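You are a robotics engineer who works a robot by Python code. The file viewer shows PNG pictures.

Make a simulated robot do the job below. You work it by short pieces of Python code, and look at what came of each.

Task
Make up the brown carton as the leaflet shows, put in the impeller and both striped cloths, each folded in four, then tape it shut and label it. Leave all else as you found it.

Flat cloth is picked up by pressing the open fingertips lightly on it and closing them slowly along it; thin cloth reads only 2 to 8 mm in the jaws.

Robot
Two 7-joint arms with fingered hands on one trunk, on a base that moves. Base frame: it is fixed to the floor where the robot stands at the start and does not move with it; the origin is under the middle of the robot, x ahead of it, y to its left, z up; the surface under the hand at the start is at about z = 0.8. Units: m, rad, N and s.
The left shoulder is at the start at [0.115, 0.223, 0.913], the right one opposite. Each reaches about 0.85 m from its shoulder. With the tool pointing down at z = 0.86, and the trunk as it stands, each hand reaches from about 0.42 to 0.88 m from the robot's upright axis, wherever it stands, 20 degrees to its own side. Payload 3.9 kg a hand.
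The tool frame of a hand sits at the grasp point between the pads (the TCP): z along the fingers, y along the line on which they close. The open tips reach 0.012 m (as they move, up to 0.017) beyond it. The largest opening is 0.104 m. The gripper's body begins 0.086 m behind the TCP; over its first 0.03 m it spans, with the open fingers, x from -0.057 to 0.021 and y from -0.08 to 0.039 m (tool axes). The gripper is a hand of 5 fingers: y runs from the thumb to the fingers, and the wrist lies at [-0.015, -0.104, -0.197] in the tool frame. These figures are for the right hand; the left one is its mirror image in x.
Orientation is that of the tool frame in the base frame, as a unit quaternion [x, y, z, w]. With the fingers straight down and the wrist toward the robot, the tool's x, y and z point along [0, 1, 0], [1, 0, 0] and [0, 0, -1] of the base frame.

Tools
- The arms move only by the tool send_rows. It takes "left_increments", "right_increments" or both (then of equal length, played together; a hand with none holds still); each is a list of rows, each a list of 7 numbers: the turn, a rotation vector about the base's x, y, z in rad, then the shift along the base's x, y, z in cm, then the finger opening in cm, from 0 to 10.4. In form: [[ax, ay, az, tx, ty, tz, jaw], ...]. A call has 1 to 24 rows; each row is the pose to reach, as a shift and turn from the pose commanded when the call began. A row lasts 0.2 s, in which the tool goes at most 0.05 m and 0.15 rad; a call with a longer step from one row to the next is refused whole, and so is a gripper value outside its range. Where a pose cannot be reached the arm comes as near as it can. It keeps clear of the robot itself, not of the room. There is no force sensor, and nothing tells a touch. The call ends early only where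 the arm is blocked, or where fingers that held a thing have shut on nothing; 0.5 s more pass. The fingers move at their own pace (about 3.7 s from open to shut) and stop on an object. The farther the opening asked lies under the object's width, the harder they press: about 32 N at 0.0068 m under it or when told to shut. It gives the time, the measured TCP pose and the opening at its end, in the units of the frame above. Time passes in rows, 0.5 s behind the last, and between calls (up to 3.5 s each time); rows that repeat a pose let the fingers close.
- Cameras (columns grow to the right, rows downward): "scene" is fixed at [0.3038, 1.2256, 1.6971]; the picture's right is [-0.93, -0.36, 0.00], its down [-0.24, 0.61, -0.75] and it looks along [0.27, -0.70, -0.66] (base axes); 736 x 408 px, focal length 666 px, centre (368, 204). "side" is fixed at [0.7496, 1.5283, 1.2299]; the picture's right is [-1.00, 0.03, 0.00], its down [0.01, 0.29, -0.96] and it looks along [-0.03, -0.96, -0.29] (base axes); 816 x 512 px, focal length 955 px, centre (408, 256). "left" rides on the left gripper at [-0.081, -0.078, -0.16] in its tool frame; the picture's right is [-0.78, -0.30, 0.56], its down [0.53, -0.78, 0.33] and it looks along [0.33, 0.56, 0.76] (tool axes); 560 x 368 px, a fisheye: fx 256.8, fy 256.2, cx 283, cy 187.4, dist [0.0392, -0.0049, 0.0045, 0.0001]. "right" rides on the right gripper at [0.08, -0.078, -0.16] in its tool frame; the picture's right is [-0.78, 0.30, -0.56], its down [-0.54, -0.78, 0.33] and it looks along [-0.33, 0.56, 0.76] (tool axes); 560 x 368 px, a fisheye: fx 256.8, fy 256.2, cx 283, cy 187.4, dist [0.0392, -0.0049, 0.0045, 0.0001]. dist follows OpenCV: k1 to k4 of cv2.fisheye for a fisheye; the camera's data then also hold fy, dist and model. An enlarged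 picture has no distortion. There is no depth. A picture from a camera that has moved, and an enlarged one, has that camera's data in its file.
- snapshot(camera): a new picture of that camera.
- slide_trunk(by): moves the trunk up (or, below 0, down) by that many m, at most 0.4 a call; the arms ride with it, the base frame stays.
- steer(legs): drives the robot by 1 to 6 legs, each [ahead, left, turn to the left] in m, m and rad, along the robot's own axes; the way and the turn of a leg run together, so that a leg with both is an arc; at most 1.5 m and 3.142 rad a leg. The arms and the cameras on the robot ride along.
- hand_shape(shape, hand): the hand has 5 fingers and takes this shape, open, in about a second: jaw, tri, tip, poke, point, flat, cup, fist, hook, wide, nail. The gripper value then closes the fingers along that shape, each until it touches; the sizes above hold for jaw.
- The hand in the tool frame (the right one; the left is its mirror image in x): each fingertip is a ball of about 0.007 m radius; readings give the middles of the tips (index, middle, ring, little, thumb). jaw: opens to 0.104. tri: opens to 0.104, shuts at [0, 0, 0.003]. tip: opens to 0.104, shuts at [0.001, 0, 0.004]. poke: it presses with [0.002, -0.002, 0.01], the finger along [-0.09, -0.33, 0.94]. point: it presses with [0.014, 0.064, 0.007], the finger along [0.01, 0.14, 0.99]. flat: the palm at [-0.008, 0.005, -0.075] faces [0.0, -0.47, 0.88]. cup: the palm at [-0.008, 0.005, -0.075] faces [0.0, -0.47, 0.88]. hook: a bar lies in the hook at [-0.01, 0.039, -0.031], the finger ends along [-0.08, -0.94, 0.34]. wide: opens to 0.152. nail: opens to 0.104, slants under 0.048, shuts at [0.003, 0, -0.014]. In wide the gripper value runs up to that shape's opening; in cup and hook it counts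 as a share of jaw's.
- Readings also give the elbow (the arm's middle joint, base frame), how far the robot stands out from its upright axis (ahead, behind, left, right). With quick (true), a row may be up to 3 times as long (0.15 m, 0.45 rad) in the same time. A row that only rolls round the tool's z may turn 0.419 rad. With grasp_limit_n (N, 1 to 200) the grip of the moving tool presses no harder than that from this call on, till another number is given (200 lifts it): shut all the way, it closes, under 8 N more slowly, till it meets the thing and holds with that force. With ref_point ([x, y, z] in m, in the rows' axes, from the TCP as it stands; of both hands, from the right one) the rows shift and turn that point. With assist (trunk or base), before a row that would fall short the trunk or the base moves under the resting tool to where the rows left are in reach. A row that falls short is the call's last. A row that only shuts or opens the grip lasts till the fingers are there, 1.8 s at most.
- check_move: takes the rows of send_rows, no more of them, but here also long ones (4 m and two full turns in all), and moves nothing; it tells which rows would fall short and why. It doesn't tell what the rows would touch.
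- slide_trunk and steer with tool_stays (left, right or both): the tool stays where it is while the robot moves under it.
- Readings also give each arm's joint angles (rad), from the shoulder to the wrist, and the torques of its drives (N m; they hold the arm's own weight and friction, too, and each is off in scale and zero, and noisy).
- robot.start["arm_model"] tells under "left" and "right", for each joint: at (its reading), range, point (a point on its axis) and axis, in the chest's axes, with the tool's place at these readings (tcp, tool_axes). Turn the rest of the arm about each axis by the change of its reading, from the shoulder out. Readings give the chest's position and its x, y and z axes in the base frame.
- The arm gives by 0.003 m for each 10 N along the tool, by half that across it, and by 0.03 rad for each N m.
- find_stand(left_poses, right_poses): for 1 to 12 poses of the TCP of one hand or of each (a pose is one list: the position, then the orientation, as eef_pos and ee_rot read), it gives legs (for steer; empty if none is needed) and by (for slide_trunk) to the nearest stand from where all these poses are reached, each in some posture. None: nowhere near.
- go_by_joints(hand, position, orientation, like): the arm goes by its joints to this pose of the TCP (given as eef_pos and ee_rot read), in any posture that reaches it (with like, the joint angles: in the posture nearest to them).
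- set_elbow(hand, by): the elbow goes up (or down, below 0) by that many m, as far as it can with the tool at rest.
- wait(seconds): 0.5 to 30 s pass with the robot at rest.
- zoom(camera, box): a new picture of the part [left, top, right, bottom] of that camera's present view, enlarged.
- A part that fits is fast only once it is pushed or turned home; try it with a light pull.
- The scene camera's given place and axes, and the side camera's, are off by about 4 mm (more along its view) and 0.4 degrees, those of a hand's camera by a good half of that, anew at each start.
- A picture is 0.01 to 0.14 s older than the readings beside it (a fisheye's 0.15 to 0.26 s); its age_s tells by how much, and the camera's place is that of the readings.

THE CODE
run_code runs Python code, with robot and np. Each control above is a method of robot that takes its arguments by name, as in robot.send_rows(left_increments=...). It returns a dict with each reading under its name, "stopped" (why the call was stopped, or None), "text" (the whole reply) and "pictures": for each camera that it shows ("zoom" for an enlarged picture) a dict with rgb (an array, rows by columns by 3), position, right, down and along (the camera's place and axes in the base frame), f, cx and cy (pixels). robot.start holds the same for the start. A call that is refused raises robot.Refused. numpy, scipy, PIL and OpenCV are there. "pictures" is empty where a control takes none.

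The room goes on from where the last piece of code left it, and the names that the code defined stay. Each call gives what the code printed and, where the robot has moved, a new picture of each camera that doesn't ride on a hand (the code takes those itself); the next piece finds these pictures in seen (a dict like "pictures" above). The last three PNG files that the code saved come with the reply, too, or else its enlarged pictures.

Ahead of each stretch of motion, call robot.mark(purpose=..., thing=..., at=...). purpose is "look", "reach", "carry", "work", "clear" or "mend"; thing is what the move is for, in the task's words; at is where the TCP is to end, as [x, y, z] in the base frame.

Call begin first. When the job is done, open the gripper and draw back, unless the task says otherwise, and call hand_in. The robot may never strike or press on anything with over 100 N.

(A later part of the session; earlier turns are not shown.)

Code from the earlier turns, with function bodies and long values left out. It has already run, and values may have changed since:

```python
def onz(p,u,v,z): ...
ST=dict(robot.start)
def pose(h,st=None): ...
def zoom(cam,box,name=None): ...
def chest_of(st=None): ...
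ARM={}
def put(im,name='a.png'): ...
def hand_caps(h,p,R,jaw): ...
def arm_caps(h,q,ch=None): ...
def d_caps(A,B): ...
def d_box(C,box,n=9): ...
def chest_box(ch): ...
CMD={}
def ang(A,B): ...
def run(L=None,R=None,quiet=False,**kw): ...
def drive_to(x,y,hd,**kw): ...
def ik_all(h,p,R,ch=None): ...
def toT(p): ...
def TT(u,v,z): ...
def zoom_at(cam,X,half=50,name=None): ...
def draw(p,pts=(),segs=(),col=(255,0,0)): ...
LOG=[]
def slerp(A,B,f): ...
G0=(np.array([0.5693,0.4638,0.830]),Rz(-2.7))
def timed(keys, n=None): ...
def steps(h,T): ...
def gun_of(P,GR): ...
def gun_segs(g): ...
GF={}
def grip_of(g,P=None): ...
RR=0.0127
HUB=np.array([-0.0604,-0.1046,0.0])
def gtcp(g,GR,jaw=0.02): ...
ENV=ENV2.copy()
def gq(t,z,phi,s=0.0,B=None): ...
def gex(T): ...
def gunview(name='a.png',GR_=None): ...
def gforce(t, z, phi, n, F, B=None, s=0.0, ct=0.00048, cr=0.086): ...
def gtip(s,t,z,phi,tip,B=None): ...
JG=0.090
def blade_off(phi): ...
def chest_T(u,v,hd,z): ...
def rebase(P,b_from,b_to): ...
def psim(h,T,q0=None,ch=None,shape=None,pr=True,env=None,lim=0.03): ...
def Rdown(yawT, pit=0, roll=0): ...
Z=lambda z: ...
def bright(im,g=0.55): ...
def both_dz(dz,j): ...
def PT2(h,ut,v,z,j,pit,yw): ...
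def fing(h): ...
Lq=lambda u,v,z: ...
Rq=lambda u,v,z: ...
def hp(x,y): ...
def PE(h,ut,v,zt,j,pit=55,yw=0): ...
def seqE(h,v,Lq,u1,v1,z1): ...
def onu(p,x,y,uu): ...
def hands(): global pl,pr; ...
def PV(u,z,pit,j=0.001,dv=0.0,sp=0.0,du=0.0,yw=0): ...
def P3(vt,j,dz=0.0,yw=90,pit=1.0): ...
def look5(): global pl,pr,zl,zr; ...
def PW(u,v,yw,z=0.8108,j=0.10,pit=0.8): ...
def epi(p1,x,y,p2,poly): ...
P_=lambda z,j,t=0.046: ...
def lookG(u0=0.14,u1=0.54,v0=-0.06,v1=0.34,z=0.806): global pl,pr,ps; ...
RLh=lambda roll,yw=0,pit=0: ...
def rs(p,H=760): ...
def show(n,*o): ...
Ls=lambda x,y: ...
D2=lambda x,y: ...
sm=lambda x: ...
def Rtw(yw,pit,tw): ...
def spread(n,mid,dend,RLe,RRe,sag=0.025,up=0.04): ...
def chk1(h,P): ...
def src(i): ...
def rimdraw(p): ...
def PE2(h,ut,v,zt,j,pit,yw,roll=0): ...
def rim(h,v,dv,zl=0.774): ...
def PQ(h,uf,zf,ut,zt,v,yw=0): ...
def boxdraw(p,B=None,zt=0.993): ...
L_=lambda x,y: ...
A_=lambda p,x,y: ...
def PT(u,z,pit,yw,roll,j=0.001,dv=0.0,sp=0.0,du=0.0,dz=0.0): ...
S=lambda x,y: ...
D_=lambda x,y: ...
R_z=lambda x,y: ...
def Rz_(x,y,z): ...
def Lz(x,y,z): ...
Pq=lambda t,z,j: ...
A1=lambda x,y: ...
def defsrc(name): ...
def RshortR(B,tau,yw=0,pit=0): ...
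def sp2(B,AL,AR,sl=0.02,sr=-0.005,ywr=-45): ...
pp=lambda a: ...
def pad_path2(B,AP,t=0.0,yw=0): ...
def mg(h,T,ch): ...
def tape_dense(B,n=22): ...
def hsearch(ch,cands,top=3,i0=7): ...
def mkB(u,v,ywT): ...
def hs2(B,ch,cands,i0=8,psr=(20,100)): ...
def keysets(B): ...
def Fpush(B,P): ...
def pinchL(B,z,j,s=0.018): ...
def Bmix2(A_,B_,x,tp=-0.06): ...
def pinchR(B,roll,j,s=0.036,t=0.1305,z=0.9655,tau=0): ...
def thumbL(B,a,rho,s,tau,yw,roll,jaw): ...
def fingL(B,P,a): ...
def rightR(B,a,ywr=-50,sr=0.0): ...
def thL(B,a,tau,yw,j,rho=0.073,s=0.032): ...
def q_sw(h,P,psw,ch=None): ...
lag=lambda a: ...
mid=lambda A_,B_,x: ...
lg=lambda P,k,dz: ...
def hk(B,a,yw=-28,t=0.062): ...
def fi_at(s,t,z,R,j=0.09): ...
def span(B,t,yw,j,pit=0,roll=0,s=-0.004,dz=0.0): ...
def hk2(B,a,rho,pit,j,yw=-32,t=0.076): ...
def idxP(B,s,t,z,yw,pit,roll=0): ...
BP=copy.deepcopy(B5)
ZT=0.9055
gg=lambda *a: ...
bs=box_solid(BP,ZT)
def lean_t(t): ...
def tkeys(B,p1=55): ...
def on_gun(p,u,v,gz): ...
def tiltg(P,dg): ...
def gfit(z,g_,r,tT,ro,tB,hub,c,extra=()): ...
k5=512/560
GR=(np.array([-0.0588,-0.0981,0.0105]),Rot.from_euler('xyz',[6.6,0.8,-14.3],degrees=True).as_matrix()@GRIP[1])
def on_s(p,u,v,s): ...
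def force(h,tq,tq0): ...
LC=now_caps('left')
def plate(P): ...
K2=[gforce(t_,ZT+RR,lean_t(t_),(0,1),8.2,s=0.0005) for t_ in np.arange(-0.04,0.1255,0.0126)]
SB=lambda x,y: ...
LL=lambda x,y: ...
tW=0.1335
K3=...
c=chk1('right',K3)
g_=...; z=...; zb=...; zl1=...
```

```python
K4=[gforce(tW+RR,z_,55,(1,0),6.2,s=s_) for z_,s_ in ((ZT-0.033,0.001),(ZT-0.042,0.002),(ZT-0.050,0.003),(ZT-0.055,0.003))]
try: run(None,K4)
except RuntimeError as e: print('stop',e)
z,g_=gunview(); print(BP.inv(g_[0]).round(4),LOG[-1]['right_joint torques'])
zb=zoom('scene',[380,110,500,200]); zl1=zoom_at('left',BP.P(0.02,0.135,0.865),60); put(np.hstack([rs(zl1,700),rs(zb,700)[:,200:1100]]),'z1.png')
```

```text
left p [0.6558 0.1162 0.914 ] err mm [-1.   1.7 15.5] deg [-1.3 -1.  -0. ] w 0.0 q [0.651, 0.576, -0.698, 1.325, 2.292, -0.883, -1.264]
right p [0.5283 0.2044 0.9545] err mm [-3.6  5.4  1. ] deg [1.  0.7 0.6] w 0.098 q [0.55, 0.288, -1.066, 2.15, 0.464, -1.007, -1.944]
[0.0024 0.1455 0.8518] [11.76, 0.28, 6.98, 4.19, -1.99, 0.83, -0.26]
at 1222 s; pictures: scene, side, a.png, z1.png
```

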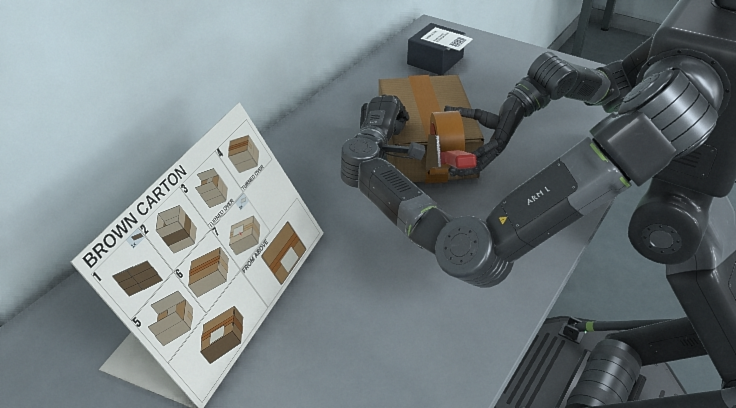

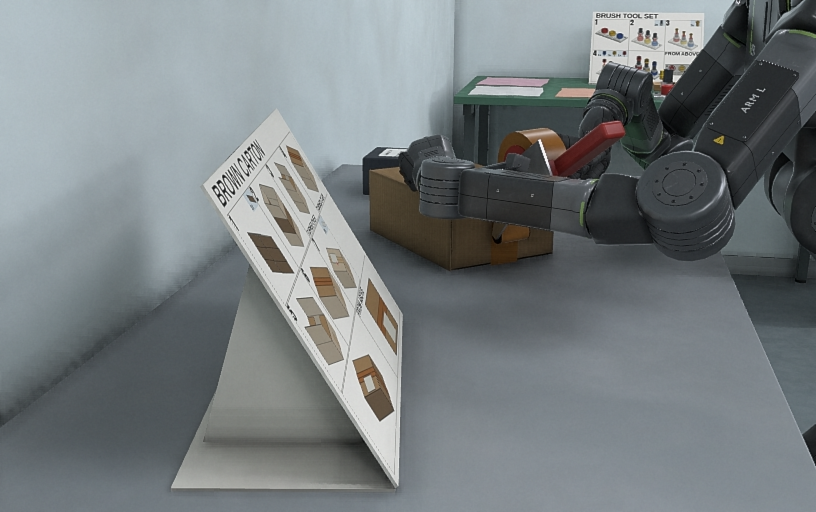

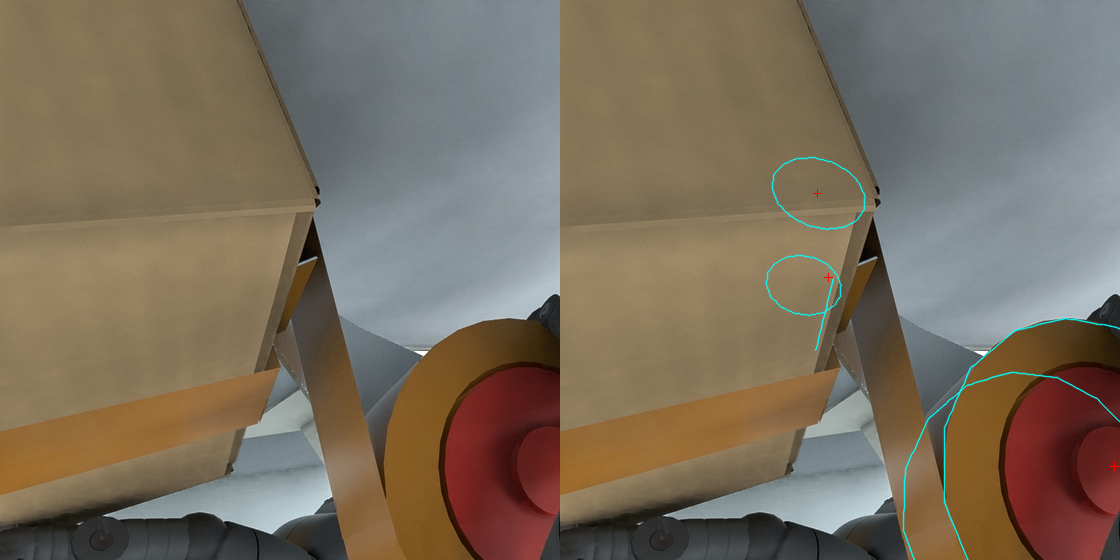

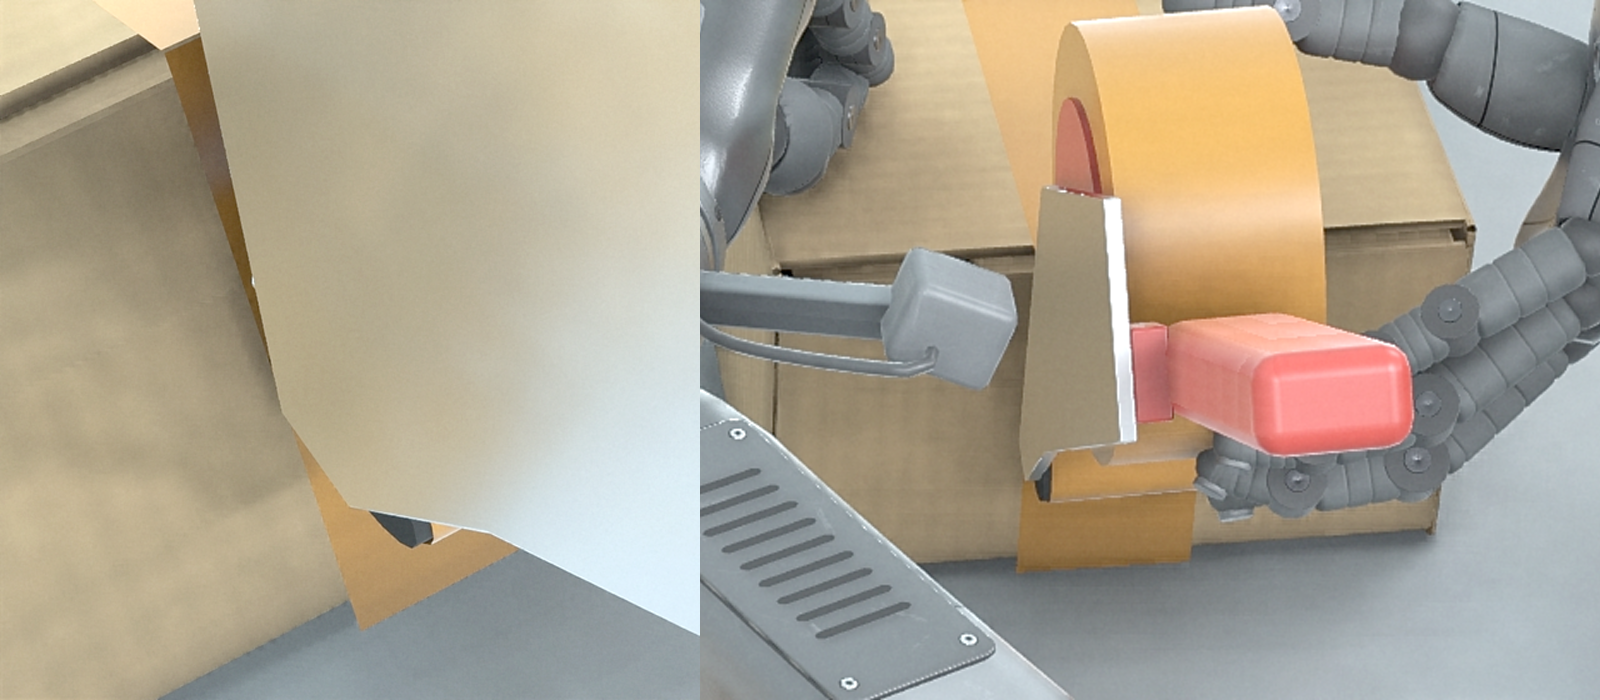

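```python
K5=[gforce(tW+max(RR,-blade_off(ph)),ZT-0.056,ph,(1,0),4.0,s=0.003) for ph in (52,48,44,40,36)]
c=chk1('right',K5); print(c,steps('right',K5))
if 'every' in c:
    try: run(None,K5)
    except RuntimeError as e: print('stop',e)
    z,g_=gunview(); print(BP.inv(g_[0]).round(4),LOG[-1]['right_joint torques'])
    zd=zoom('side',[470,200,560,275]); zl1=zoom_at('left',BP.P(0.02,0.135,0.865),60); put(np.hstack([rs(zl1,700),bright(rs(zd,700)[:,100:1000],0.7)]),'z1.png')
```

```text
every row is in reach (np.float64(0.008), np.float64(0.072))
left p [0.6559 0.1162 0.9139] err mm [-0.9  1.7 15.4] deg [-1.3 -1.1  0.1] w 0.0 q [0.651, 0.578, -0.698, 1.325, 2.292, -0.883, -1.264]
right p [0.5437 0.1748 0.9635] err mm [-3.   4.7  1.6] deg [0.3 0.2 0.3] w 0.0952 q [0.536, 0.412, -0.955, 2.103, 0.822, -0.745, -1.951]
[0.0025 0.1485 0.85  ] [11.52, 0.55, 6.52, 4.33, -0.97, 1.69, -0.15]
at 1224 s; pictures: scene, side, a.png, z1.png
```

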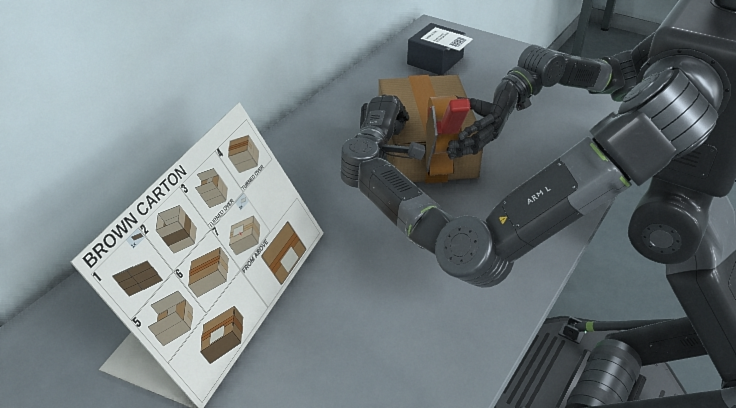

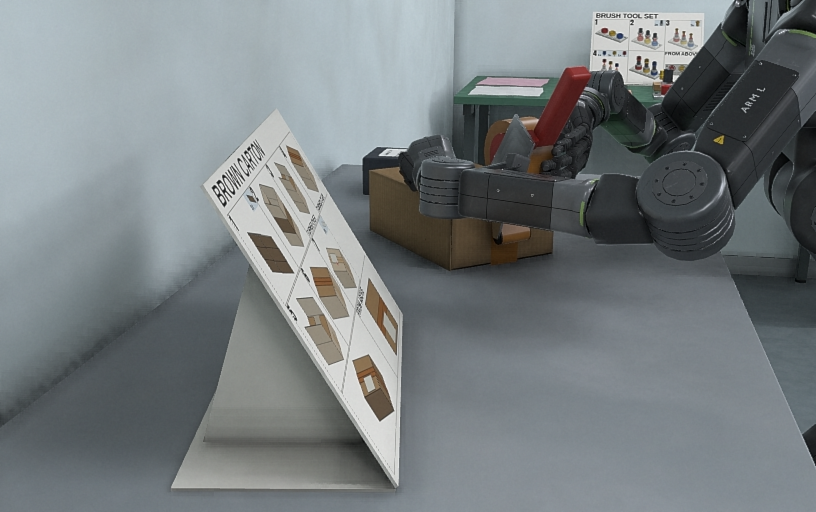

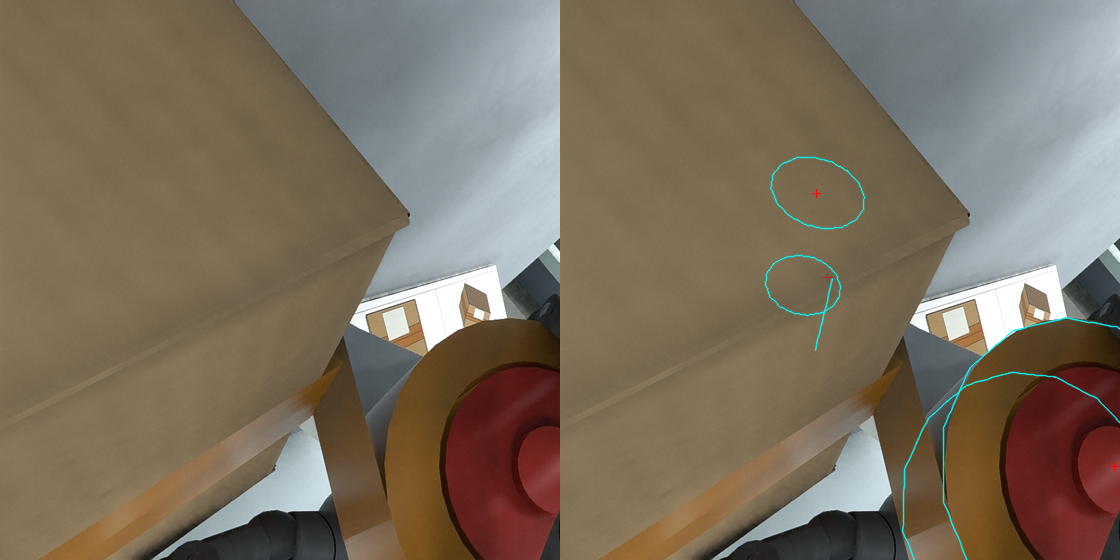

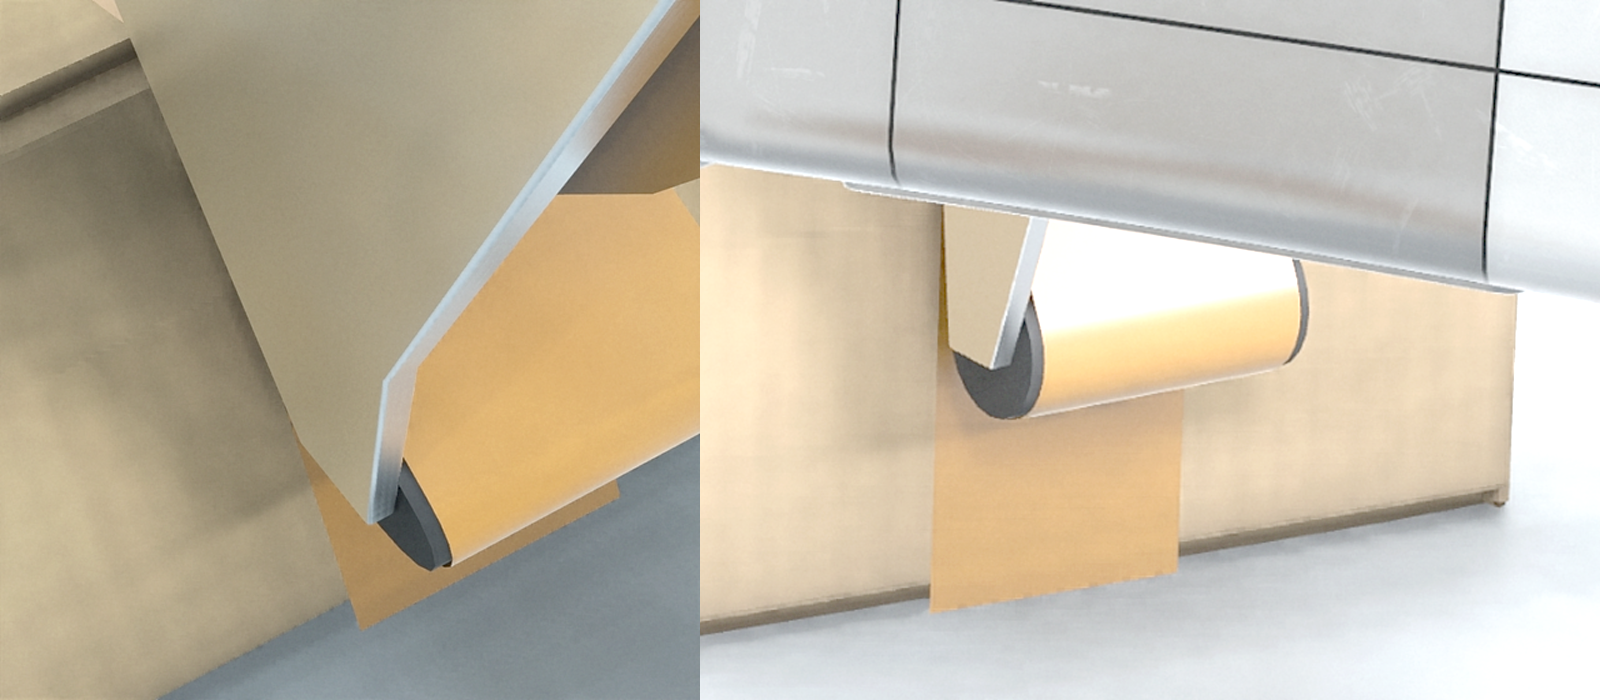

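```python
K8=timed([(0,CMD['right']),(4,gq(tW+RR+0.034,ZT-0.045,42,0.0))])
s8=psim('right',K8,shape='wide'); print([round(float(d_box(LC,plate(P))),3) for P in K8],[round(float(d_caps(a[1]+e,LC)),3) for a,e in zip(s8,gex(K8))])
robot.mark(purpose='clear',thing='tape gun',at=K8[-1][0].tolist())
try: run(None,K8)
except RuntimeError as e: print('stop',e)
z,g_=gunview(); print(BP.inv(g_[0]).round(4),LOG[-1]['right_joint torques'])
zd=zoom('side',[470,200,560,275]); zl1=zoom_at('left',BP.P(0.02,0.145,0.865),70); put(np.hstack([rs(zl1,700),rs(zd,700)[:,100:1000]]),'z1.png')
```

```text
right n 4 ikerr 0.0000 margin 0.36 (J4 row 3) elbow z min 0.919 q [ 0.52  0.3  -1.    2.15  0.61 -0.88 -1.85] {}
[0.018, 0.019, 0.02, 0.021] [0.044, 0.036, 0.03, 0.028]
left p [0.6559 0.1161 0.914 ] err mm [-0.9  1.6 15.5] deg [-1.2 -1.   0.2] w 0.0 q [0.651, 0.579, -0.696, 1.328, 2.292, -0.883, -1.262]
right p [0.5232 0.2091 0.9733] err mm [-0.2  0.2  0.6] deg [-0.3 -0.1  0.1] w 0.0948 q [0.503, 0.291, -0.988, 2.164, 0.602, -0.901, -1.868]
[-0.0002  0.1799  0.8612] [10.35, -2.8, 4.52, 6.44, -0.09, 2.1, 0.03]
at 1226 s; pictures: scene, side, a.png, z1.png
```

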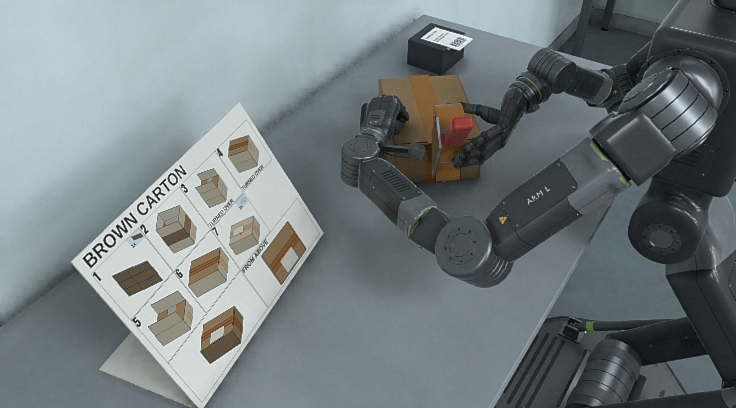

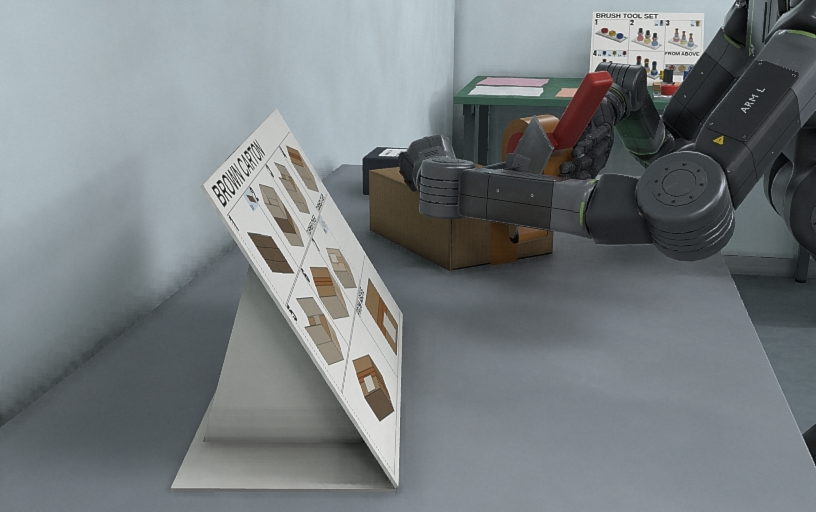

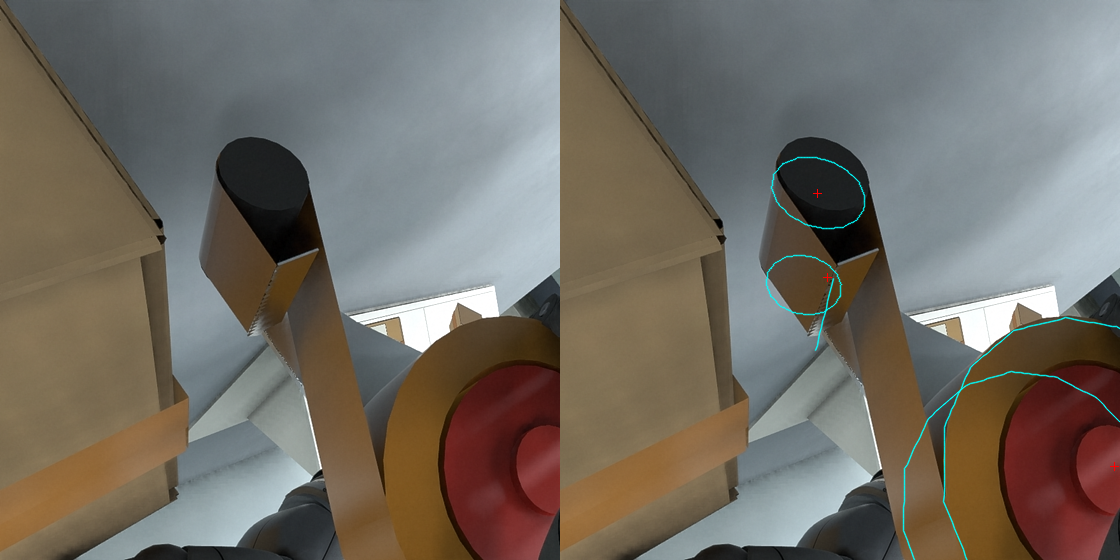

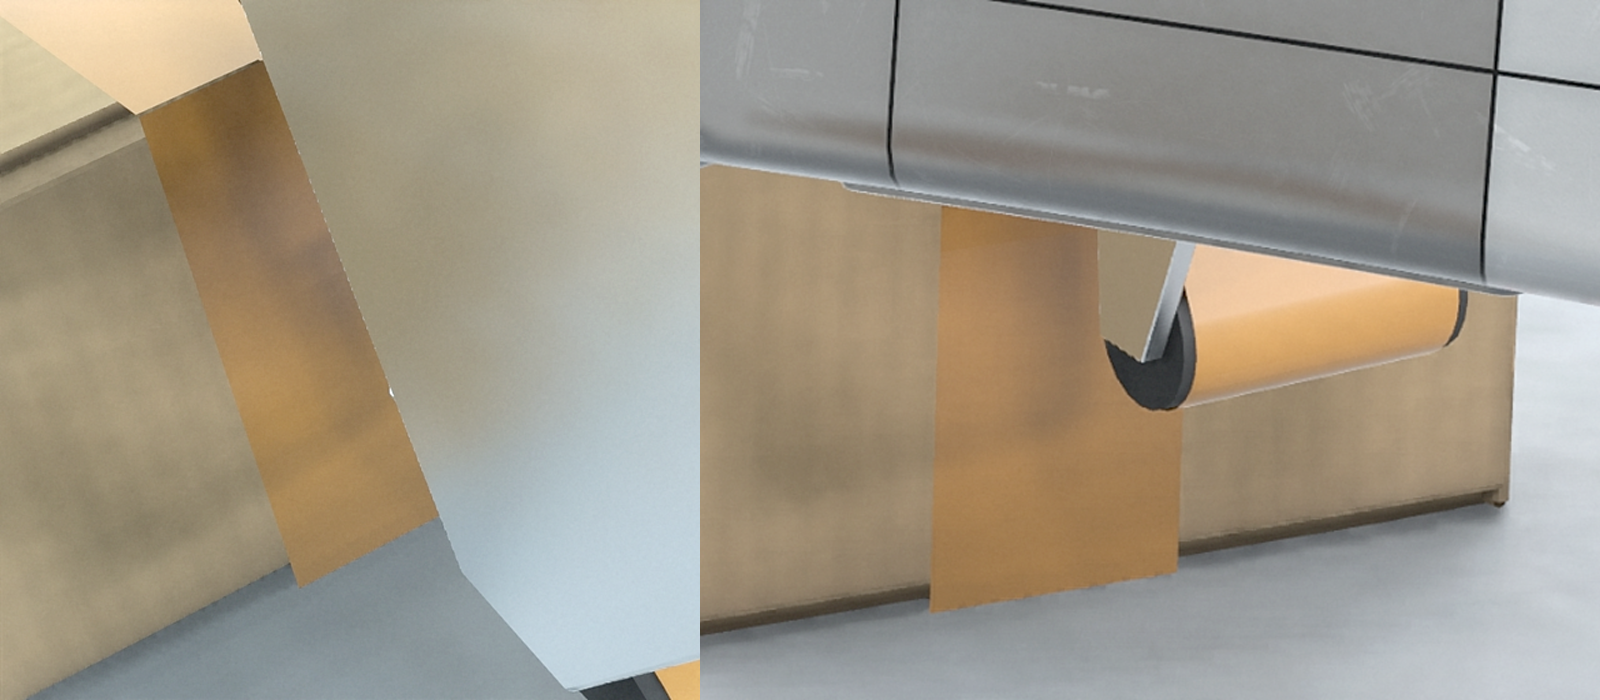

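```python
c=np.array([(439,464),(444,424),(463,392),(490,372),(520,364),(552,365),(445,505),(458,535),(470,553)],float)
zh=zoom_at('side',g_[0]+g_[1]@GF['hEnd'],30); put(rs(zh,560),'z1.png')
print(G0[0],toT(G0[0]),toT(G0[0]+G0[1]@HUB),BP.inv(G0[0]+G0[1]@GF['hEnd']).round(3))
PHm=gtcp(G0,GR,JG); print(toT(PHm[0]).round(3))
for u,v,hd in ((0.0,0.35,0),(-0.04,0.35,0),(0.0,0.42,0),(-0.04,0.42,0),(-0.02,0.50,0),(0.0,0.30,15),(0.0,0.36,15),(-0.03,0.33,20)):
    ch=chest_T(u,v,hd,1.19); s_=ik_all('right',PHm[0],PHm[1],ch)
    if s_ is None: print(u,v,hd,'none'); continue
    q,el_=q_sw('right',PHm,50,ch); rg=ARM['right']['rg']; C=hand_caps('right',*PHm)+arm_caps('right',q,ch)
    print(u,v,hd,q.round(2),'m %.2f'%np.minimum(q-rg[:,0],rg[:,1]-q).min(),'chest %.3f'%d_box(C[:16]+C[19:],chest_box(ch)),'box %.3f'%d_box(C,bs),toT(el_).round(2))
defsrc('drive_to'); defsrc('rebase')
```

```text
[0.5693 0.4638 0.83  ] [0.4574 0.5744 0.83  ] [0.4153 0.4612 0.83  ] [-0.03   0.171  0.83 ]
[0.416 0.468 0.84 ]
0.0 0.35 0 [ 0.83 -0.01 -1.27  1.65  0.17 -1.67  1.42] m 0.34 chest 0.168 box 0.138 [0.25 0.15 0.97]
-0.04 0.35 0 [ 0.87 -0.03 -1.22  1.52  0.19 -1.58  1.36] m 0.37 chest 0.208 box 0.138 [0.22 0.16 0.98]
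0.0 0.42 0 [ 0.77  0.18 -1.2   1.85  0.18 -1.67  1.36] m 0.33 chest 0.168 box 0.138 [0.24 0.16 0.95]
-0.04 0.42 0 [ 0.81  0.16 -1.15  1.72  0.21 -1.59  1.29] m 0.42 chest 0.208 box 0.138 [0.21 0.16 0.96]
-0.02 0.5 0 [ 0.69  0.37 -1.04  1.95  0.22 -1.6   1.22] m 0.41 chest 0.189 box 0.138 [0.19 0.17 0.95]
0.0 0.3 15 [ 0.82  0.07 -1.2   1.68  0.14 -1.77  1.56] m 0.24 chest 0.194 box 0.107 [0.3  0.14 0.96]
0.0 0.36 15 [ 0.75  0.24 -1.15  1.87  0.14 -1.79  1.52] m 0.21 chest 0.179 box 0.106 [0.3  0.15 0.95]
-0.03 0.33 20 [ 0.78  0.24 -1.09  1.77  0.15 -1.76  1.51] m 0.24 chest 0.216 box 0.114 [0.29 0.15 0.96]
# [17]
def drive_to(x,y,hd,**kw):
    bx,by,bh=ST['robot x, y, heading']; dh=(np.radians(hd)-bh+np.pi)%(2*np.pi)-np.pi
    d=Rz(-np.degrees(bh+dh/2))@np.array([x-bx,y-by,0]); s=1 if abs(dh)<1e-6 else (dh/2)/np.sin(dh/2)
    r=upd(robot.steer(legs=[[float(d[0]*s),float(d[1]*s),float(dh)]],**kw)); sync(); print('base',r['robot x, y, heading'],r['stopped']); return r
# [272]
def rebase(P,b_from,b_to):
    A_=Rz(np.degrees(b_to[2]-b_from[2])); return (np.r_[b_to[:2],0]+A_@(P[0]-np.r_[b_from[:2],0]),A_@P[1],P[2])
at 1226 s; pictures: z1.png
```

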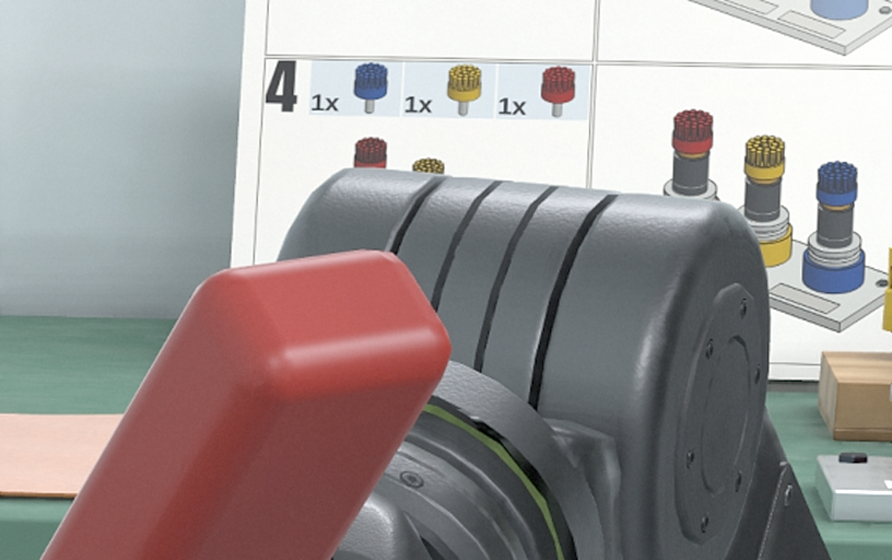

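```python
g=gfit(z,g_,(262,173),(277,265),(318,250),(249,335),(555,468),c,[(zh,'hEnd',333*k5,303*k5)]); GR=grip_of(g)
bC=np.array(ST['robot x, y, heading']); bN=np.r_[TT(0.01,0.35,0)[:2],np.radians(-12.3)]
G0a=(G0[0]+TT(-0.004,0.006,0),G0[1]); PHm=gtcp(G0a,GR,JG)
PC_=rebase((PHm[0]+Z(0.145),PHm[1],JG),bN,bC); print(toT(PC_[0]).round(3))
cl,cr=CMD['left'],CMD['right']; pl_=pose('left')
LR=(TT(0.47,0.60,1.05),Rdown(-15,20),0.03)
Lk=[(0,cl),(3,(pl_[0]+Z(0.022)+BP.S*0.003,cl[1],0.0)),(8,(pl_[0]+Z(0.075)+BP.S*0.02+BP.T*0.07,slerp(cl[1],LR[1],0.12),0.005)),(14,(TT(0.56,0.47,1.04),slerp(cl[1],LR[1],0.55),0.02)),(20,LR)]
g0_=gun_of(cr,GR); gE=gun_of(PC_,GR); h0=g0_[0]+g0_[1]@HUB; hE=gE[0]+gE[1]@HUB; print('turn',np.degrees(ang(g0_[1],gE[1])),toT(h0).round(3),toT(hE).round(3))
def gh(h_,x): Rg=slerp(g0_[1],gE[1],x); return gtcp((h_-Rg@HUB,Rg),GR,JG)
Rk=[(0,cr),(5,cr),(10,gh(h0+Z(0.05)-BP.S*0.015,0.08)),(17,gh((h0+hE)/2+Z(0.075),0.42)),(24,gh(hE+Z(0.04),0.8)),(29,PC_)]
L11=timed(Lk,29); R11=timed(Rk)
sL=psim('left',L11,env={k:ENV[k] for k in ('table','leaflet','stand','wall')},lim=0.06); sR=psim('right',R11,shape='wide',env={k:ENV[k] for k in ('table','leaflet')})
print('between',[round(float(min(d_caps(a[1],b_[1]+e),d_box(a[1],plate(P)))),3) for a,b_,e,P in zip(sL,sR,gex(R11),R11)][::2])
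print('box L',[round(float(d_box(a[1],bs)),3) for a in sL[:12:2]],'R',[round(float(min(d_box(b_[1]+e,bs),9)),3) for b_,e in zip(sR,gex(R11))][4::2])
print(steps('left',L11),steps('right',R11),np.array([a[0] for a in sR[4::4]]).round(2),'chest',min(d_box(a[1][:16]+a[1][19:],chest_box(chest_of())) for a in sR).round(3))
```

```text
gun res 2.2 1.23
roller [-0.0092  0.1798  0.8597] lean 42.0 tilt(handle to far) 4.6 yaw -2.4
grip pos [-0.0589 -0.0991  0.0115] rot xyz [  1.4   0.8 -14. ]
[0.5   0.302 0.987]
turn 165.0009606729196 [0.475 0.325 0.977] [0.5   0.296 0.975]
left n 29 ikerr 0.0000 margin 0.31 (J4 row 19) elbow z min 0.973 q [ 0.58  2.12 -0.89  2.21  2.17 -0.12 -0.38] {}
right n 29 ikerr 0.0000 margin -0.37 (J2 row 26) elbow z min 0.883 q [ 0.33 -0.75 -0.59  1.75 -0.85 -1.8   0.36] {'table': (0.022, 12)}
between [0.019, 0.019, 0.016, 0.028, 0.038, 0.055, 0.079, 0.098, 0.14, 0.127, 0.125, 0.137, 0.144, 0.153, 0.166]
box L [-0.016, 0.015, 0.037, 0.057, 0.079, 0.12] R [0.036, 0.041, 0.05, 0.061, 0.079, 0.1, 0.109, 0.104, 0.097, 0.088, 0.077, 0.055, 0.042]
(np.float64(0.035), np.float64(0.106)) (np.float64(0.014), np.float64(0.165)) [[ 0.52  0.3  -1.    2.15  0.61 -0.88 -1.86]
 [ 0.47  0.22 -0.94  2.28  0.47 -1.04 -1.65]
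 [ 0.34 -0.02 -0.9   2.31  0.13 -1.2  -1.35]
 [ 0.19 -0.36 -0.91  2.21 -0.39 -1.33 -0.94]
 [ 0.15 -0.6  -0.87  2.03 -0.76 -1.46 -0.46]
 [ 0.23 -0.74 -0.72  1.86 -0.89 -1.64 -0.  ]
 [ 0.33 -0.75 -0.59  1.75 -0.85 -1.8   0.36]] chest 0.051
at 1226 s; pictures: none, as the robot has not moved
```

```python
ENVs={k:ENV[k] for k in ('table','leaflet','stand','wall','block')}
LR=(TT(0.52,0.56,1.04),Rdown(-12,12),0.03)
Lk=[(0,cl),(3,(pl_[0]+Z(0.022)+BP.S*0.003,cl[1],0.0)),(8,(pl_[0]+Z(0.075)+BP.S*0.02+BP.T*0.07,slerp(cl[1],LR[1],0.12),0.005)),(14,(TT(0.575,0.44,1.03),slerp(cl[1],LR[1],0.55),0.02)),(20,LR)]
for uN,vN in ((-0.03,0.46),(-0.04,0.52),(-0.06,0.50)):
    bN=np.r_[TT(uN,vN,0)[:2],np.radians(-12.3)]; PC_=rebase((PHm[0]+Z(0.145),PHm[1],JG),bN,bC)
    gE=gun_of(PC_,GR); hE=gE[0]+gE[1]@HUB
    gg=lambda *a: gtcp(gtip(*a),GR,JG)
    Rk=[(0,cr),(5,cr),(10,gg(-0.01,0.20,1.05,36,2)),(17,gg(-0.02,0.10,1.07,-3,24)),(24,gg(-0.035,0.04,1.04,-52,55)),(30,gh(hE+Z(0.025),0.9)),(34,PC_)]
    R11=timed(Rk); L11=timed(Lk,34)
    sR=psim('right',R11,shape='wide',env=ENVs)
    print(uN,vN,BP.inv(hE).round(3),'box',min(d_box(b_[1]+e,bs) for b_,e in list(zip(sR,gex(R11)))[8:]).round(3),steps('right',R11),'chest',min(d_box(a[1][:16]+a[1][19:],chest_box(chest_of())) for a in sR).round(3))
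    chN=chest_T(uN,vN,0,1.19); Rd=timed([(0,(PHm[0]+Z(0.145),PHm[1],JG)),(8,PHm)]); s2=psim('right',Rd,q0=sR[-1][0],ch=chN,shape='wide',env=ENVs)
sL=psim('left',L11,env=ENVs,lim=0.06)
```

```text
right n 34 ikerr 0.0000 margin -0.07 (J6 row 33) elbow z min 0.915 q [ 0.72 -0.13 -0.67  1.94 -0.09 -2.08  0.71] {}
-0.03 0.46 [-0.038  0.056  0.975] box 0.042 (np.float64(0.02), np.float64(0.208)) chest 0.113
right n 8 ikerr 0.0000 margin -0.06 (J6 row 0) elbow z min 0.900 q [ 0.48 -0.   -0.77  1.81 -0.15 -1.7   0.83] {}
right n 34 ikerr 0.0000 margin -0.07 (J6 row 33) elbow z min 0.915 q [ 0.71  0.01 -0.57  2.02  0.02 -2.07  0.66] {}
-0.04 0.52 [-0.068  0.004  0.975] box 0.042 (np.float64(0.02), np.float64(0.208)) chest 0.113
right n 8 ikerr 0.0000 margin -0.05 (J6 row 0) elbow z min 0.897 q [ 0.45  0.12 -0.67  1.89 -0.06 -1.67  0.75] {}
right n 34 ikerr 0.0000 margin -0.02 (J6 row 33) elbow z min 0.915 q [ 0.74 -0.03 -0.58  1.91 -0.   -2.02  0.66] {}
-0.06 0.5 [-0.04   0.006  0.975] box 0.042 (np.float64(0.02), np.float64(0.208)) chest 0.113
right n 8 ikerr 0.0000 margin -0.00 (J6 row 0) elbow z min 0.904 q [ 0.5   0.06 -0.69  1.79 -0.07 -1.64  0.76] {}
left n 34 ikerr 0.0000 margin 0.36 (J4 row 33) elbow z min 0.973 q [ 0.79  1.69 -0.75  2.16  1.31 -0.74  0.45] {}
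at 1226 s; pictures: none, as the robot has not moved
```

```python
uN,vN=-0.05,0.46; bN=np.r_[TT(uN,vN,0)[:2],np.radians(-12.3)]; chN=chest_T(uN,vN,0,1.19)
for tp_,ph_ in ((66,-88),(58,-76)):
    hC=BP.inv(rebase((G0a[0]+G0a[1]@HUB+Z(0.175),np.eye(3),0),bN,bC)[0]); PC_=gg(hC[0],hC[1],hC[2],ph_,tp_)
    Rk=[(0,cr),(4,cr),(9,gg(-0.01,0.20,1.05,36,2)),(17,gg(-0.018,0.12,1.07,0,20)),(25,gg(-0.022,0.07,1.045,-43,42)),(32,PC_)]
    R11=timed(Rk); L11=timed(Lk,32)
    sR=psim('right',R11,shape='wide',env=ENVs); sL=psim('left',L11,pr=False)
    print(' hub',hC.round(3),'box',min(d_box(b_[1]+e,bs) for b_,e in list(zip(sR,gex(R11)))[8:]).round(3),steps('right',R11),'chest',min(d_box(a[1][:16]+a[1][19:],chest_box(chest_of())) for a in sR).round(3),'between',[round(float(min(d_caps(a[1],b_[1]+e),d_box(a[1],plate(P)))),3) for a,b_,e,P in zip(sL,sR,gex(R11),R11)][:14:2])
    PCn=rebase(PC_,bC,bN); gN=gun_of(PCn,GR); hN=gN[0]+gN[1]@HUB; hH=G0a[0]+G0a[1]@HUB
    ghN=lambda h_,x:(lambda Rg:gtcp((h_-Rg@HUB,Rg),GR,JG))(slerp(gN[1],G0a[1],x))
    Rd=timed([(0,PCn),(6,ghN(hH+Z(0.10),0.62)),(11,ghN(hH+Z(0.035),1.0)),(15,ghN(hH+Z(0.002),1.0))]); s2=psim('right',Rd,q0=sR[-1][0],ch=chN,shape='wide',env=ENVs)
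    print('  left turn %.0f'%np.degrees(ang(gN[1],G0a[1])),'box',min(d_box(b_[1]+e,bs) for b_,e in zip(s2,gex(Rd))).round(3),'gun low',[round(float(min(min(c_[0][2],c_[1][2])-c_[2] for c_ in e)),3) for e in gex(Rd)][::2],'chest',min(d_box(a[1][:16]+a[1][19:],chest_box(chN)) for a in s2).round(3))
```

```text
right n 32 ikerr 0.0000 margin 0.25 (J4 row 10) elbow z min 0.903 q [ 0.49 -0.01 -0.43  2.18  0.25 -1.54  0.19] {}
 hub [-0.022  0.043  1.005] box 0.049 (np.float64(0.02), np.float64(0.168)) chest 0.113 between [0.019, 0.019, 0.017, 0.024, 0.039, 0.065, 0.102]
right n 15 ikerr 0.0000 margin 0.26 (J2 row 9) elbow z min 0.898 q [ 0.44 -0.11 -0.64  1.74 -0.24 -1.64  0.68] {}
  left turn 40 box 0.036 gun low [0.962, 0.94, 0.911, 0.885, 0.86, 0.837, 0.815, 0.804] chest 0.176
right n 32 ikerr 0.0000 margin 0.25 (J4 row 10) elbow z min 0.897 q [ 0.42  0.09 -0.39  2.2   0.45 -1.31 -0.02] {}
 hub [-0.022  0.043  1.005] box 0.049 (np.float64(0.02), np.float64(0.121)) chest 0.113 between [0.019, 0.019, 0.017, 0.024, 0.039, 0.065, 0.102]
right n 15 ikerr 0.0000 margin 0.22 (J2 row 9) elbow z min 0.894 q [ 0.41 -0.15 -0.61  1.74 -0.28 -1.63  0.64] {}
  left turn 54 box 0.035 gun low [0.959, 0.937, 0.909, 0.884, 0.859, 0.837, 0.815, 0.804] chest 0.172
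at 1226 s; pictures: none, as the robot has not moved
```

```python
PC_=gg(hC[0],hC[1],hC[2],-80,62)
Rk=[(0,cr),(4,cr),(9,gg(-0.01,0.20,1.05,36,2)),(17,gg(-0.018,0.12,1.07,0,20)),(25,gg(-0.022,0.07,1.045,-43,42)),(32,PC_)]
R11=timed(Rk); L11=timed(Lk,32); sR=psim('right',R11,shape='wide',env=ENVs); print(steps('right',R11),steps('left',L11))
Cend=sR[-1][1]+gex([PC_])[0]; dB=np.r_[bN[:2]-bC[:2],0]
print('drive sweep',[round(float(d_box([(a+dB*x,b_+dB*x,r_) for a,b_,r_ in Cend],bs)),3) for x in np.linspace(0,1,6)])
c1=chk1('right',R11[1::2]); c2=chk1('left',L11[:20]); print(c1,c2)
if 'every' in c1 and 'every' in c2:
    try:
        robot.mark(purpose='carry',thing='tape gun',at=PHm[0].tolist())
        run(L11,R11)
    except RuntimeError as e: print('stop',e)
    z,g_=gunview(); zb=zoom('scene',[340,40,520,200]); put(rs(zb,700),'z1.png')
```

```text
right n 32 ikerr 0.0000 margin 0.25 (J4 row 10) elbow z min 0.902 q [ 0.46  0.06 -0.41  2.19  0.38 -1.42  0.07] {}
(np.float64(0.02), np.float64(0.139)) (np.float64(0.029), np.float64(0.114))
drive sweep [0.059, 0.059, 0.064, 0.091, 0.111, 0.121]
every row is in reach every row is in reach
left p [0.6263 0.4359 1.0402] err mm [-1.1 -0.5  0.2] deg [-0. -0. -0.] w 0.0304 q [0.855, 1.7, -0.817, 2.18, 1.302, -0.735, 0.468]
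right p [0.5776 0.065  1.0164] err mm [-0.8  0.1  1. ] deg [ 0.1 -0.1 -0.1] w 0.0984 q [0.541, 0.234, -0.538, 2.215, 0.426, -1.346, 0.269]
at 1234 s; pictures: scene, side, a.png, z1.png
```

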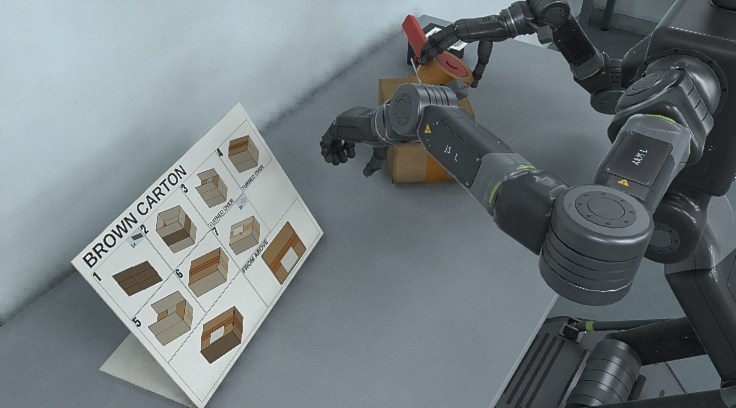

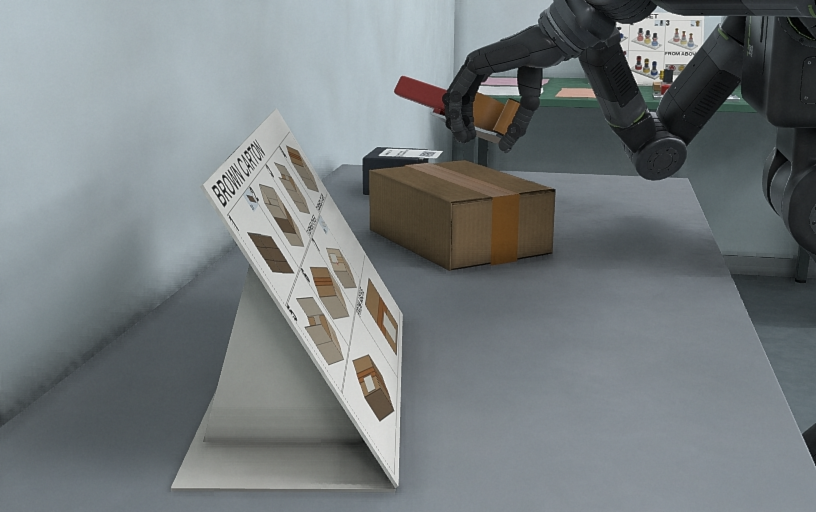

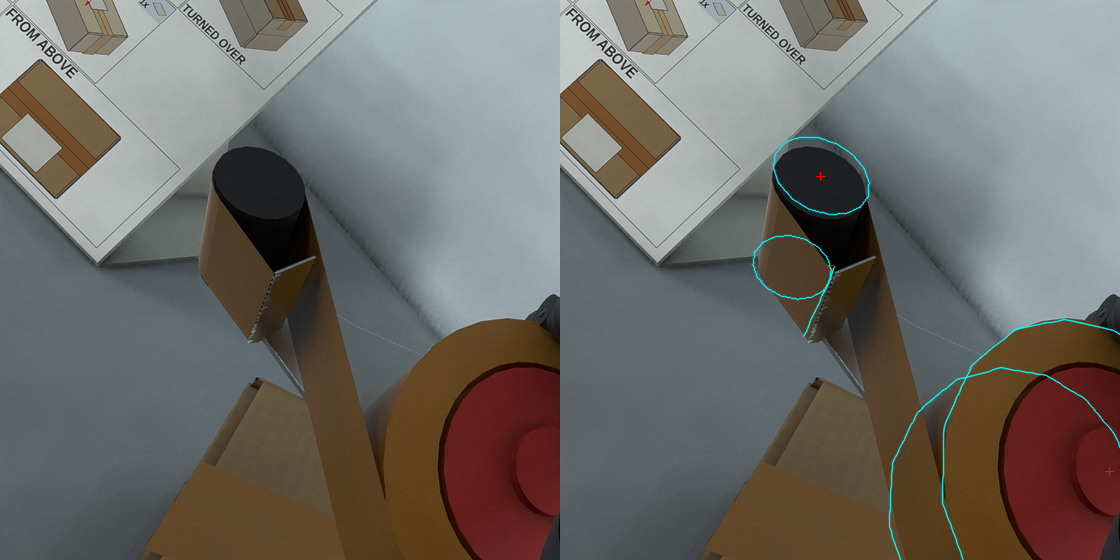

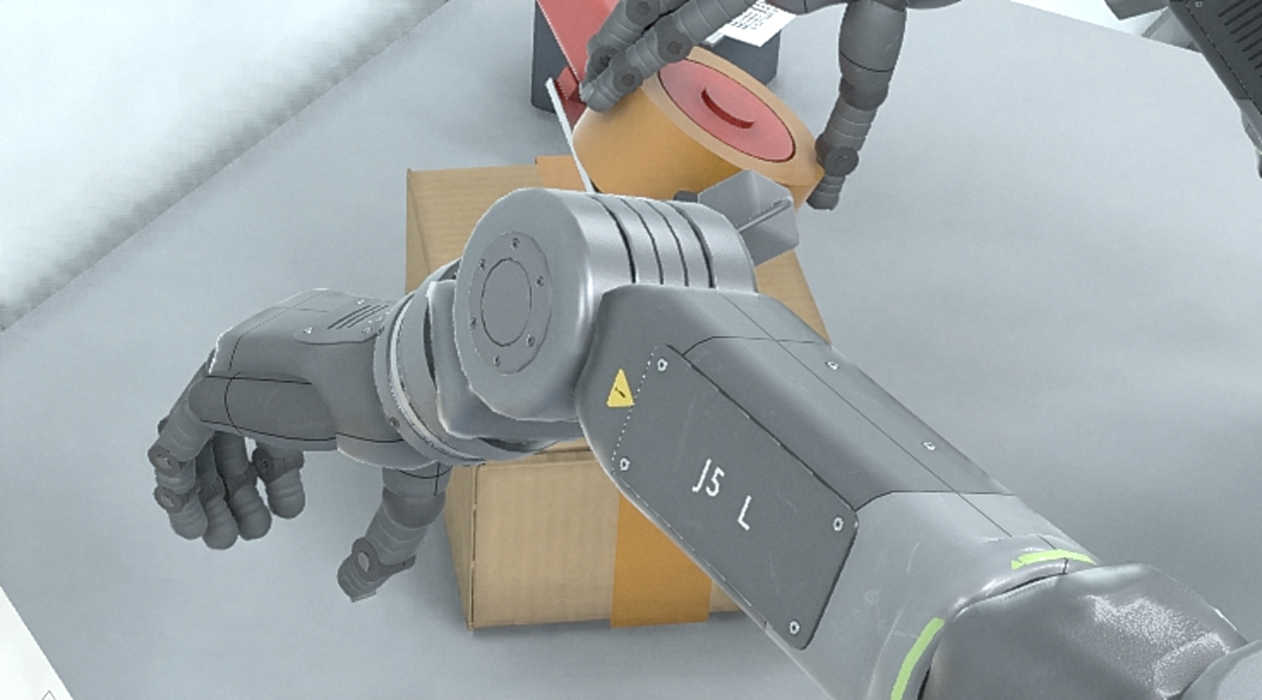

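```python
robot.mark(purpose='carry',thing='tape gun',at=PHm[0].tolist())
b_=TT(uN,vN,0); r=drive_to(b_[0],b_[1],-12.3); bb=ST['robot x, y, heading']; print(toT([bb[0],bb[1],0]),np.degrees(bb[2])+12.3,CMD['right'][2],ST['right_width'])
z,g_=gunview(); zh=zoom_at('side',g_[0]+g_[1]@np.array([-0.03,-0.14,0]),130); zs=zoom_at('scene',g_[0]+g_[1]@np.array([-0.03,-0.14,0]),130)
put(rs({'rgb':draw(zh,segs=gun_segs(g_))},700),'z1.png'); put(rs({'rgb':draw(zs,segs=gun_segs(g_))},700),'z2.png')
```

```text
base [0.0515, 0.4579, -0.212] None
[-0.0472  0.4584  0.    ] 0.15329474322654946 0.09 0.0984
at 1237 s; pictures: scene, side, a.png, z1.png, z2.png
```

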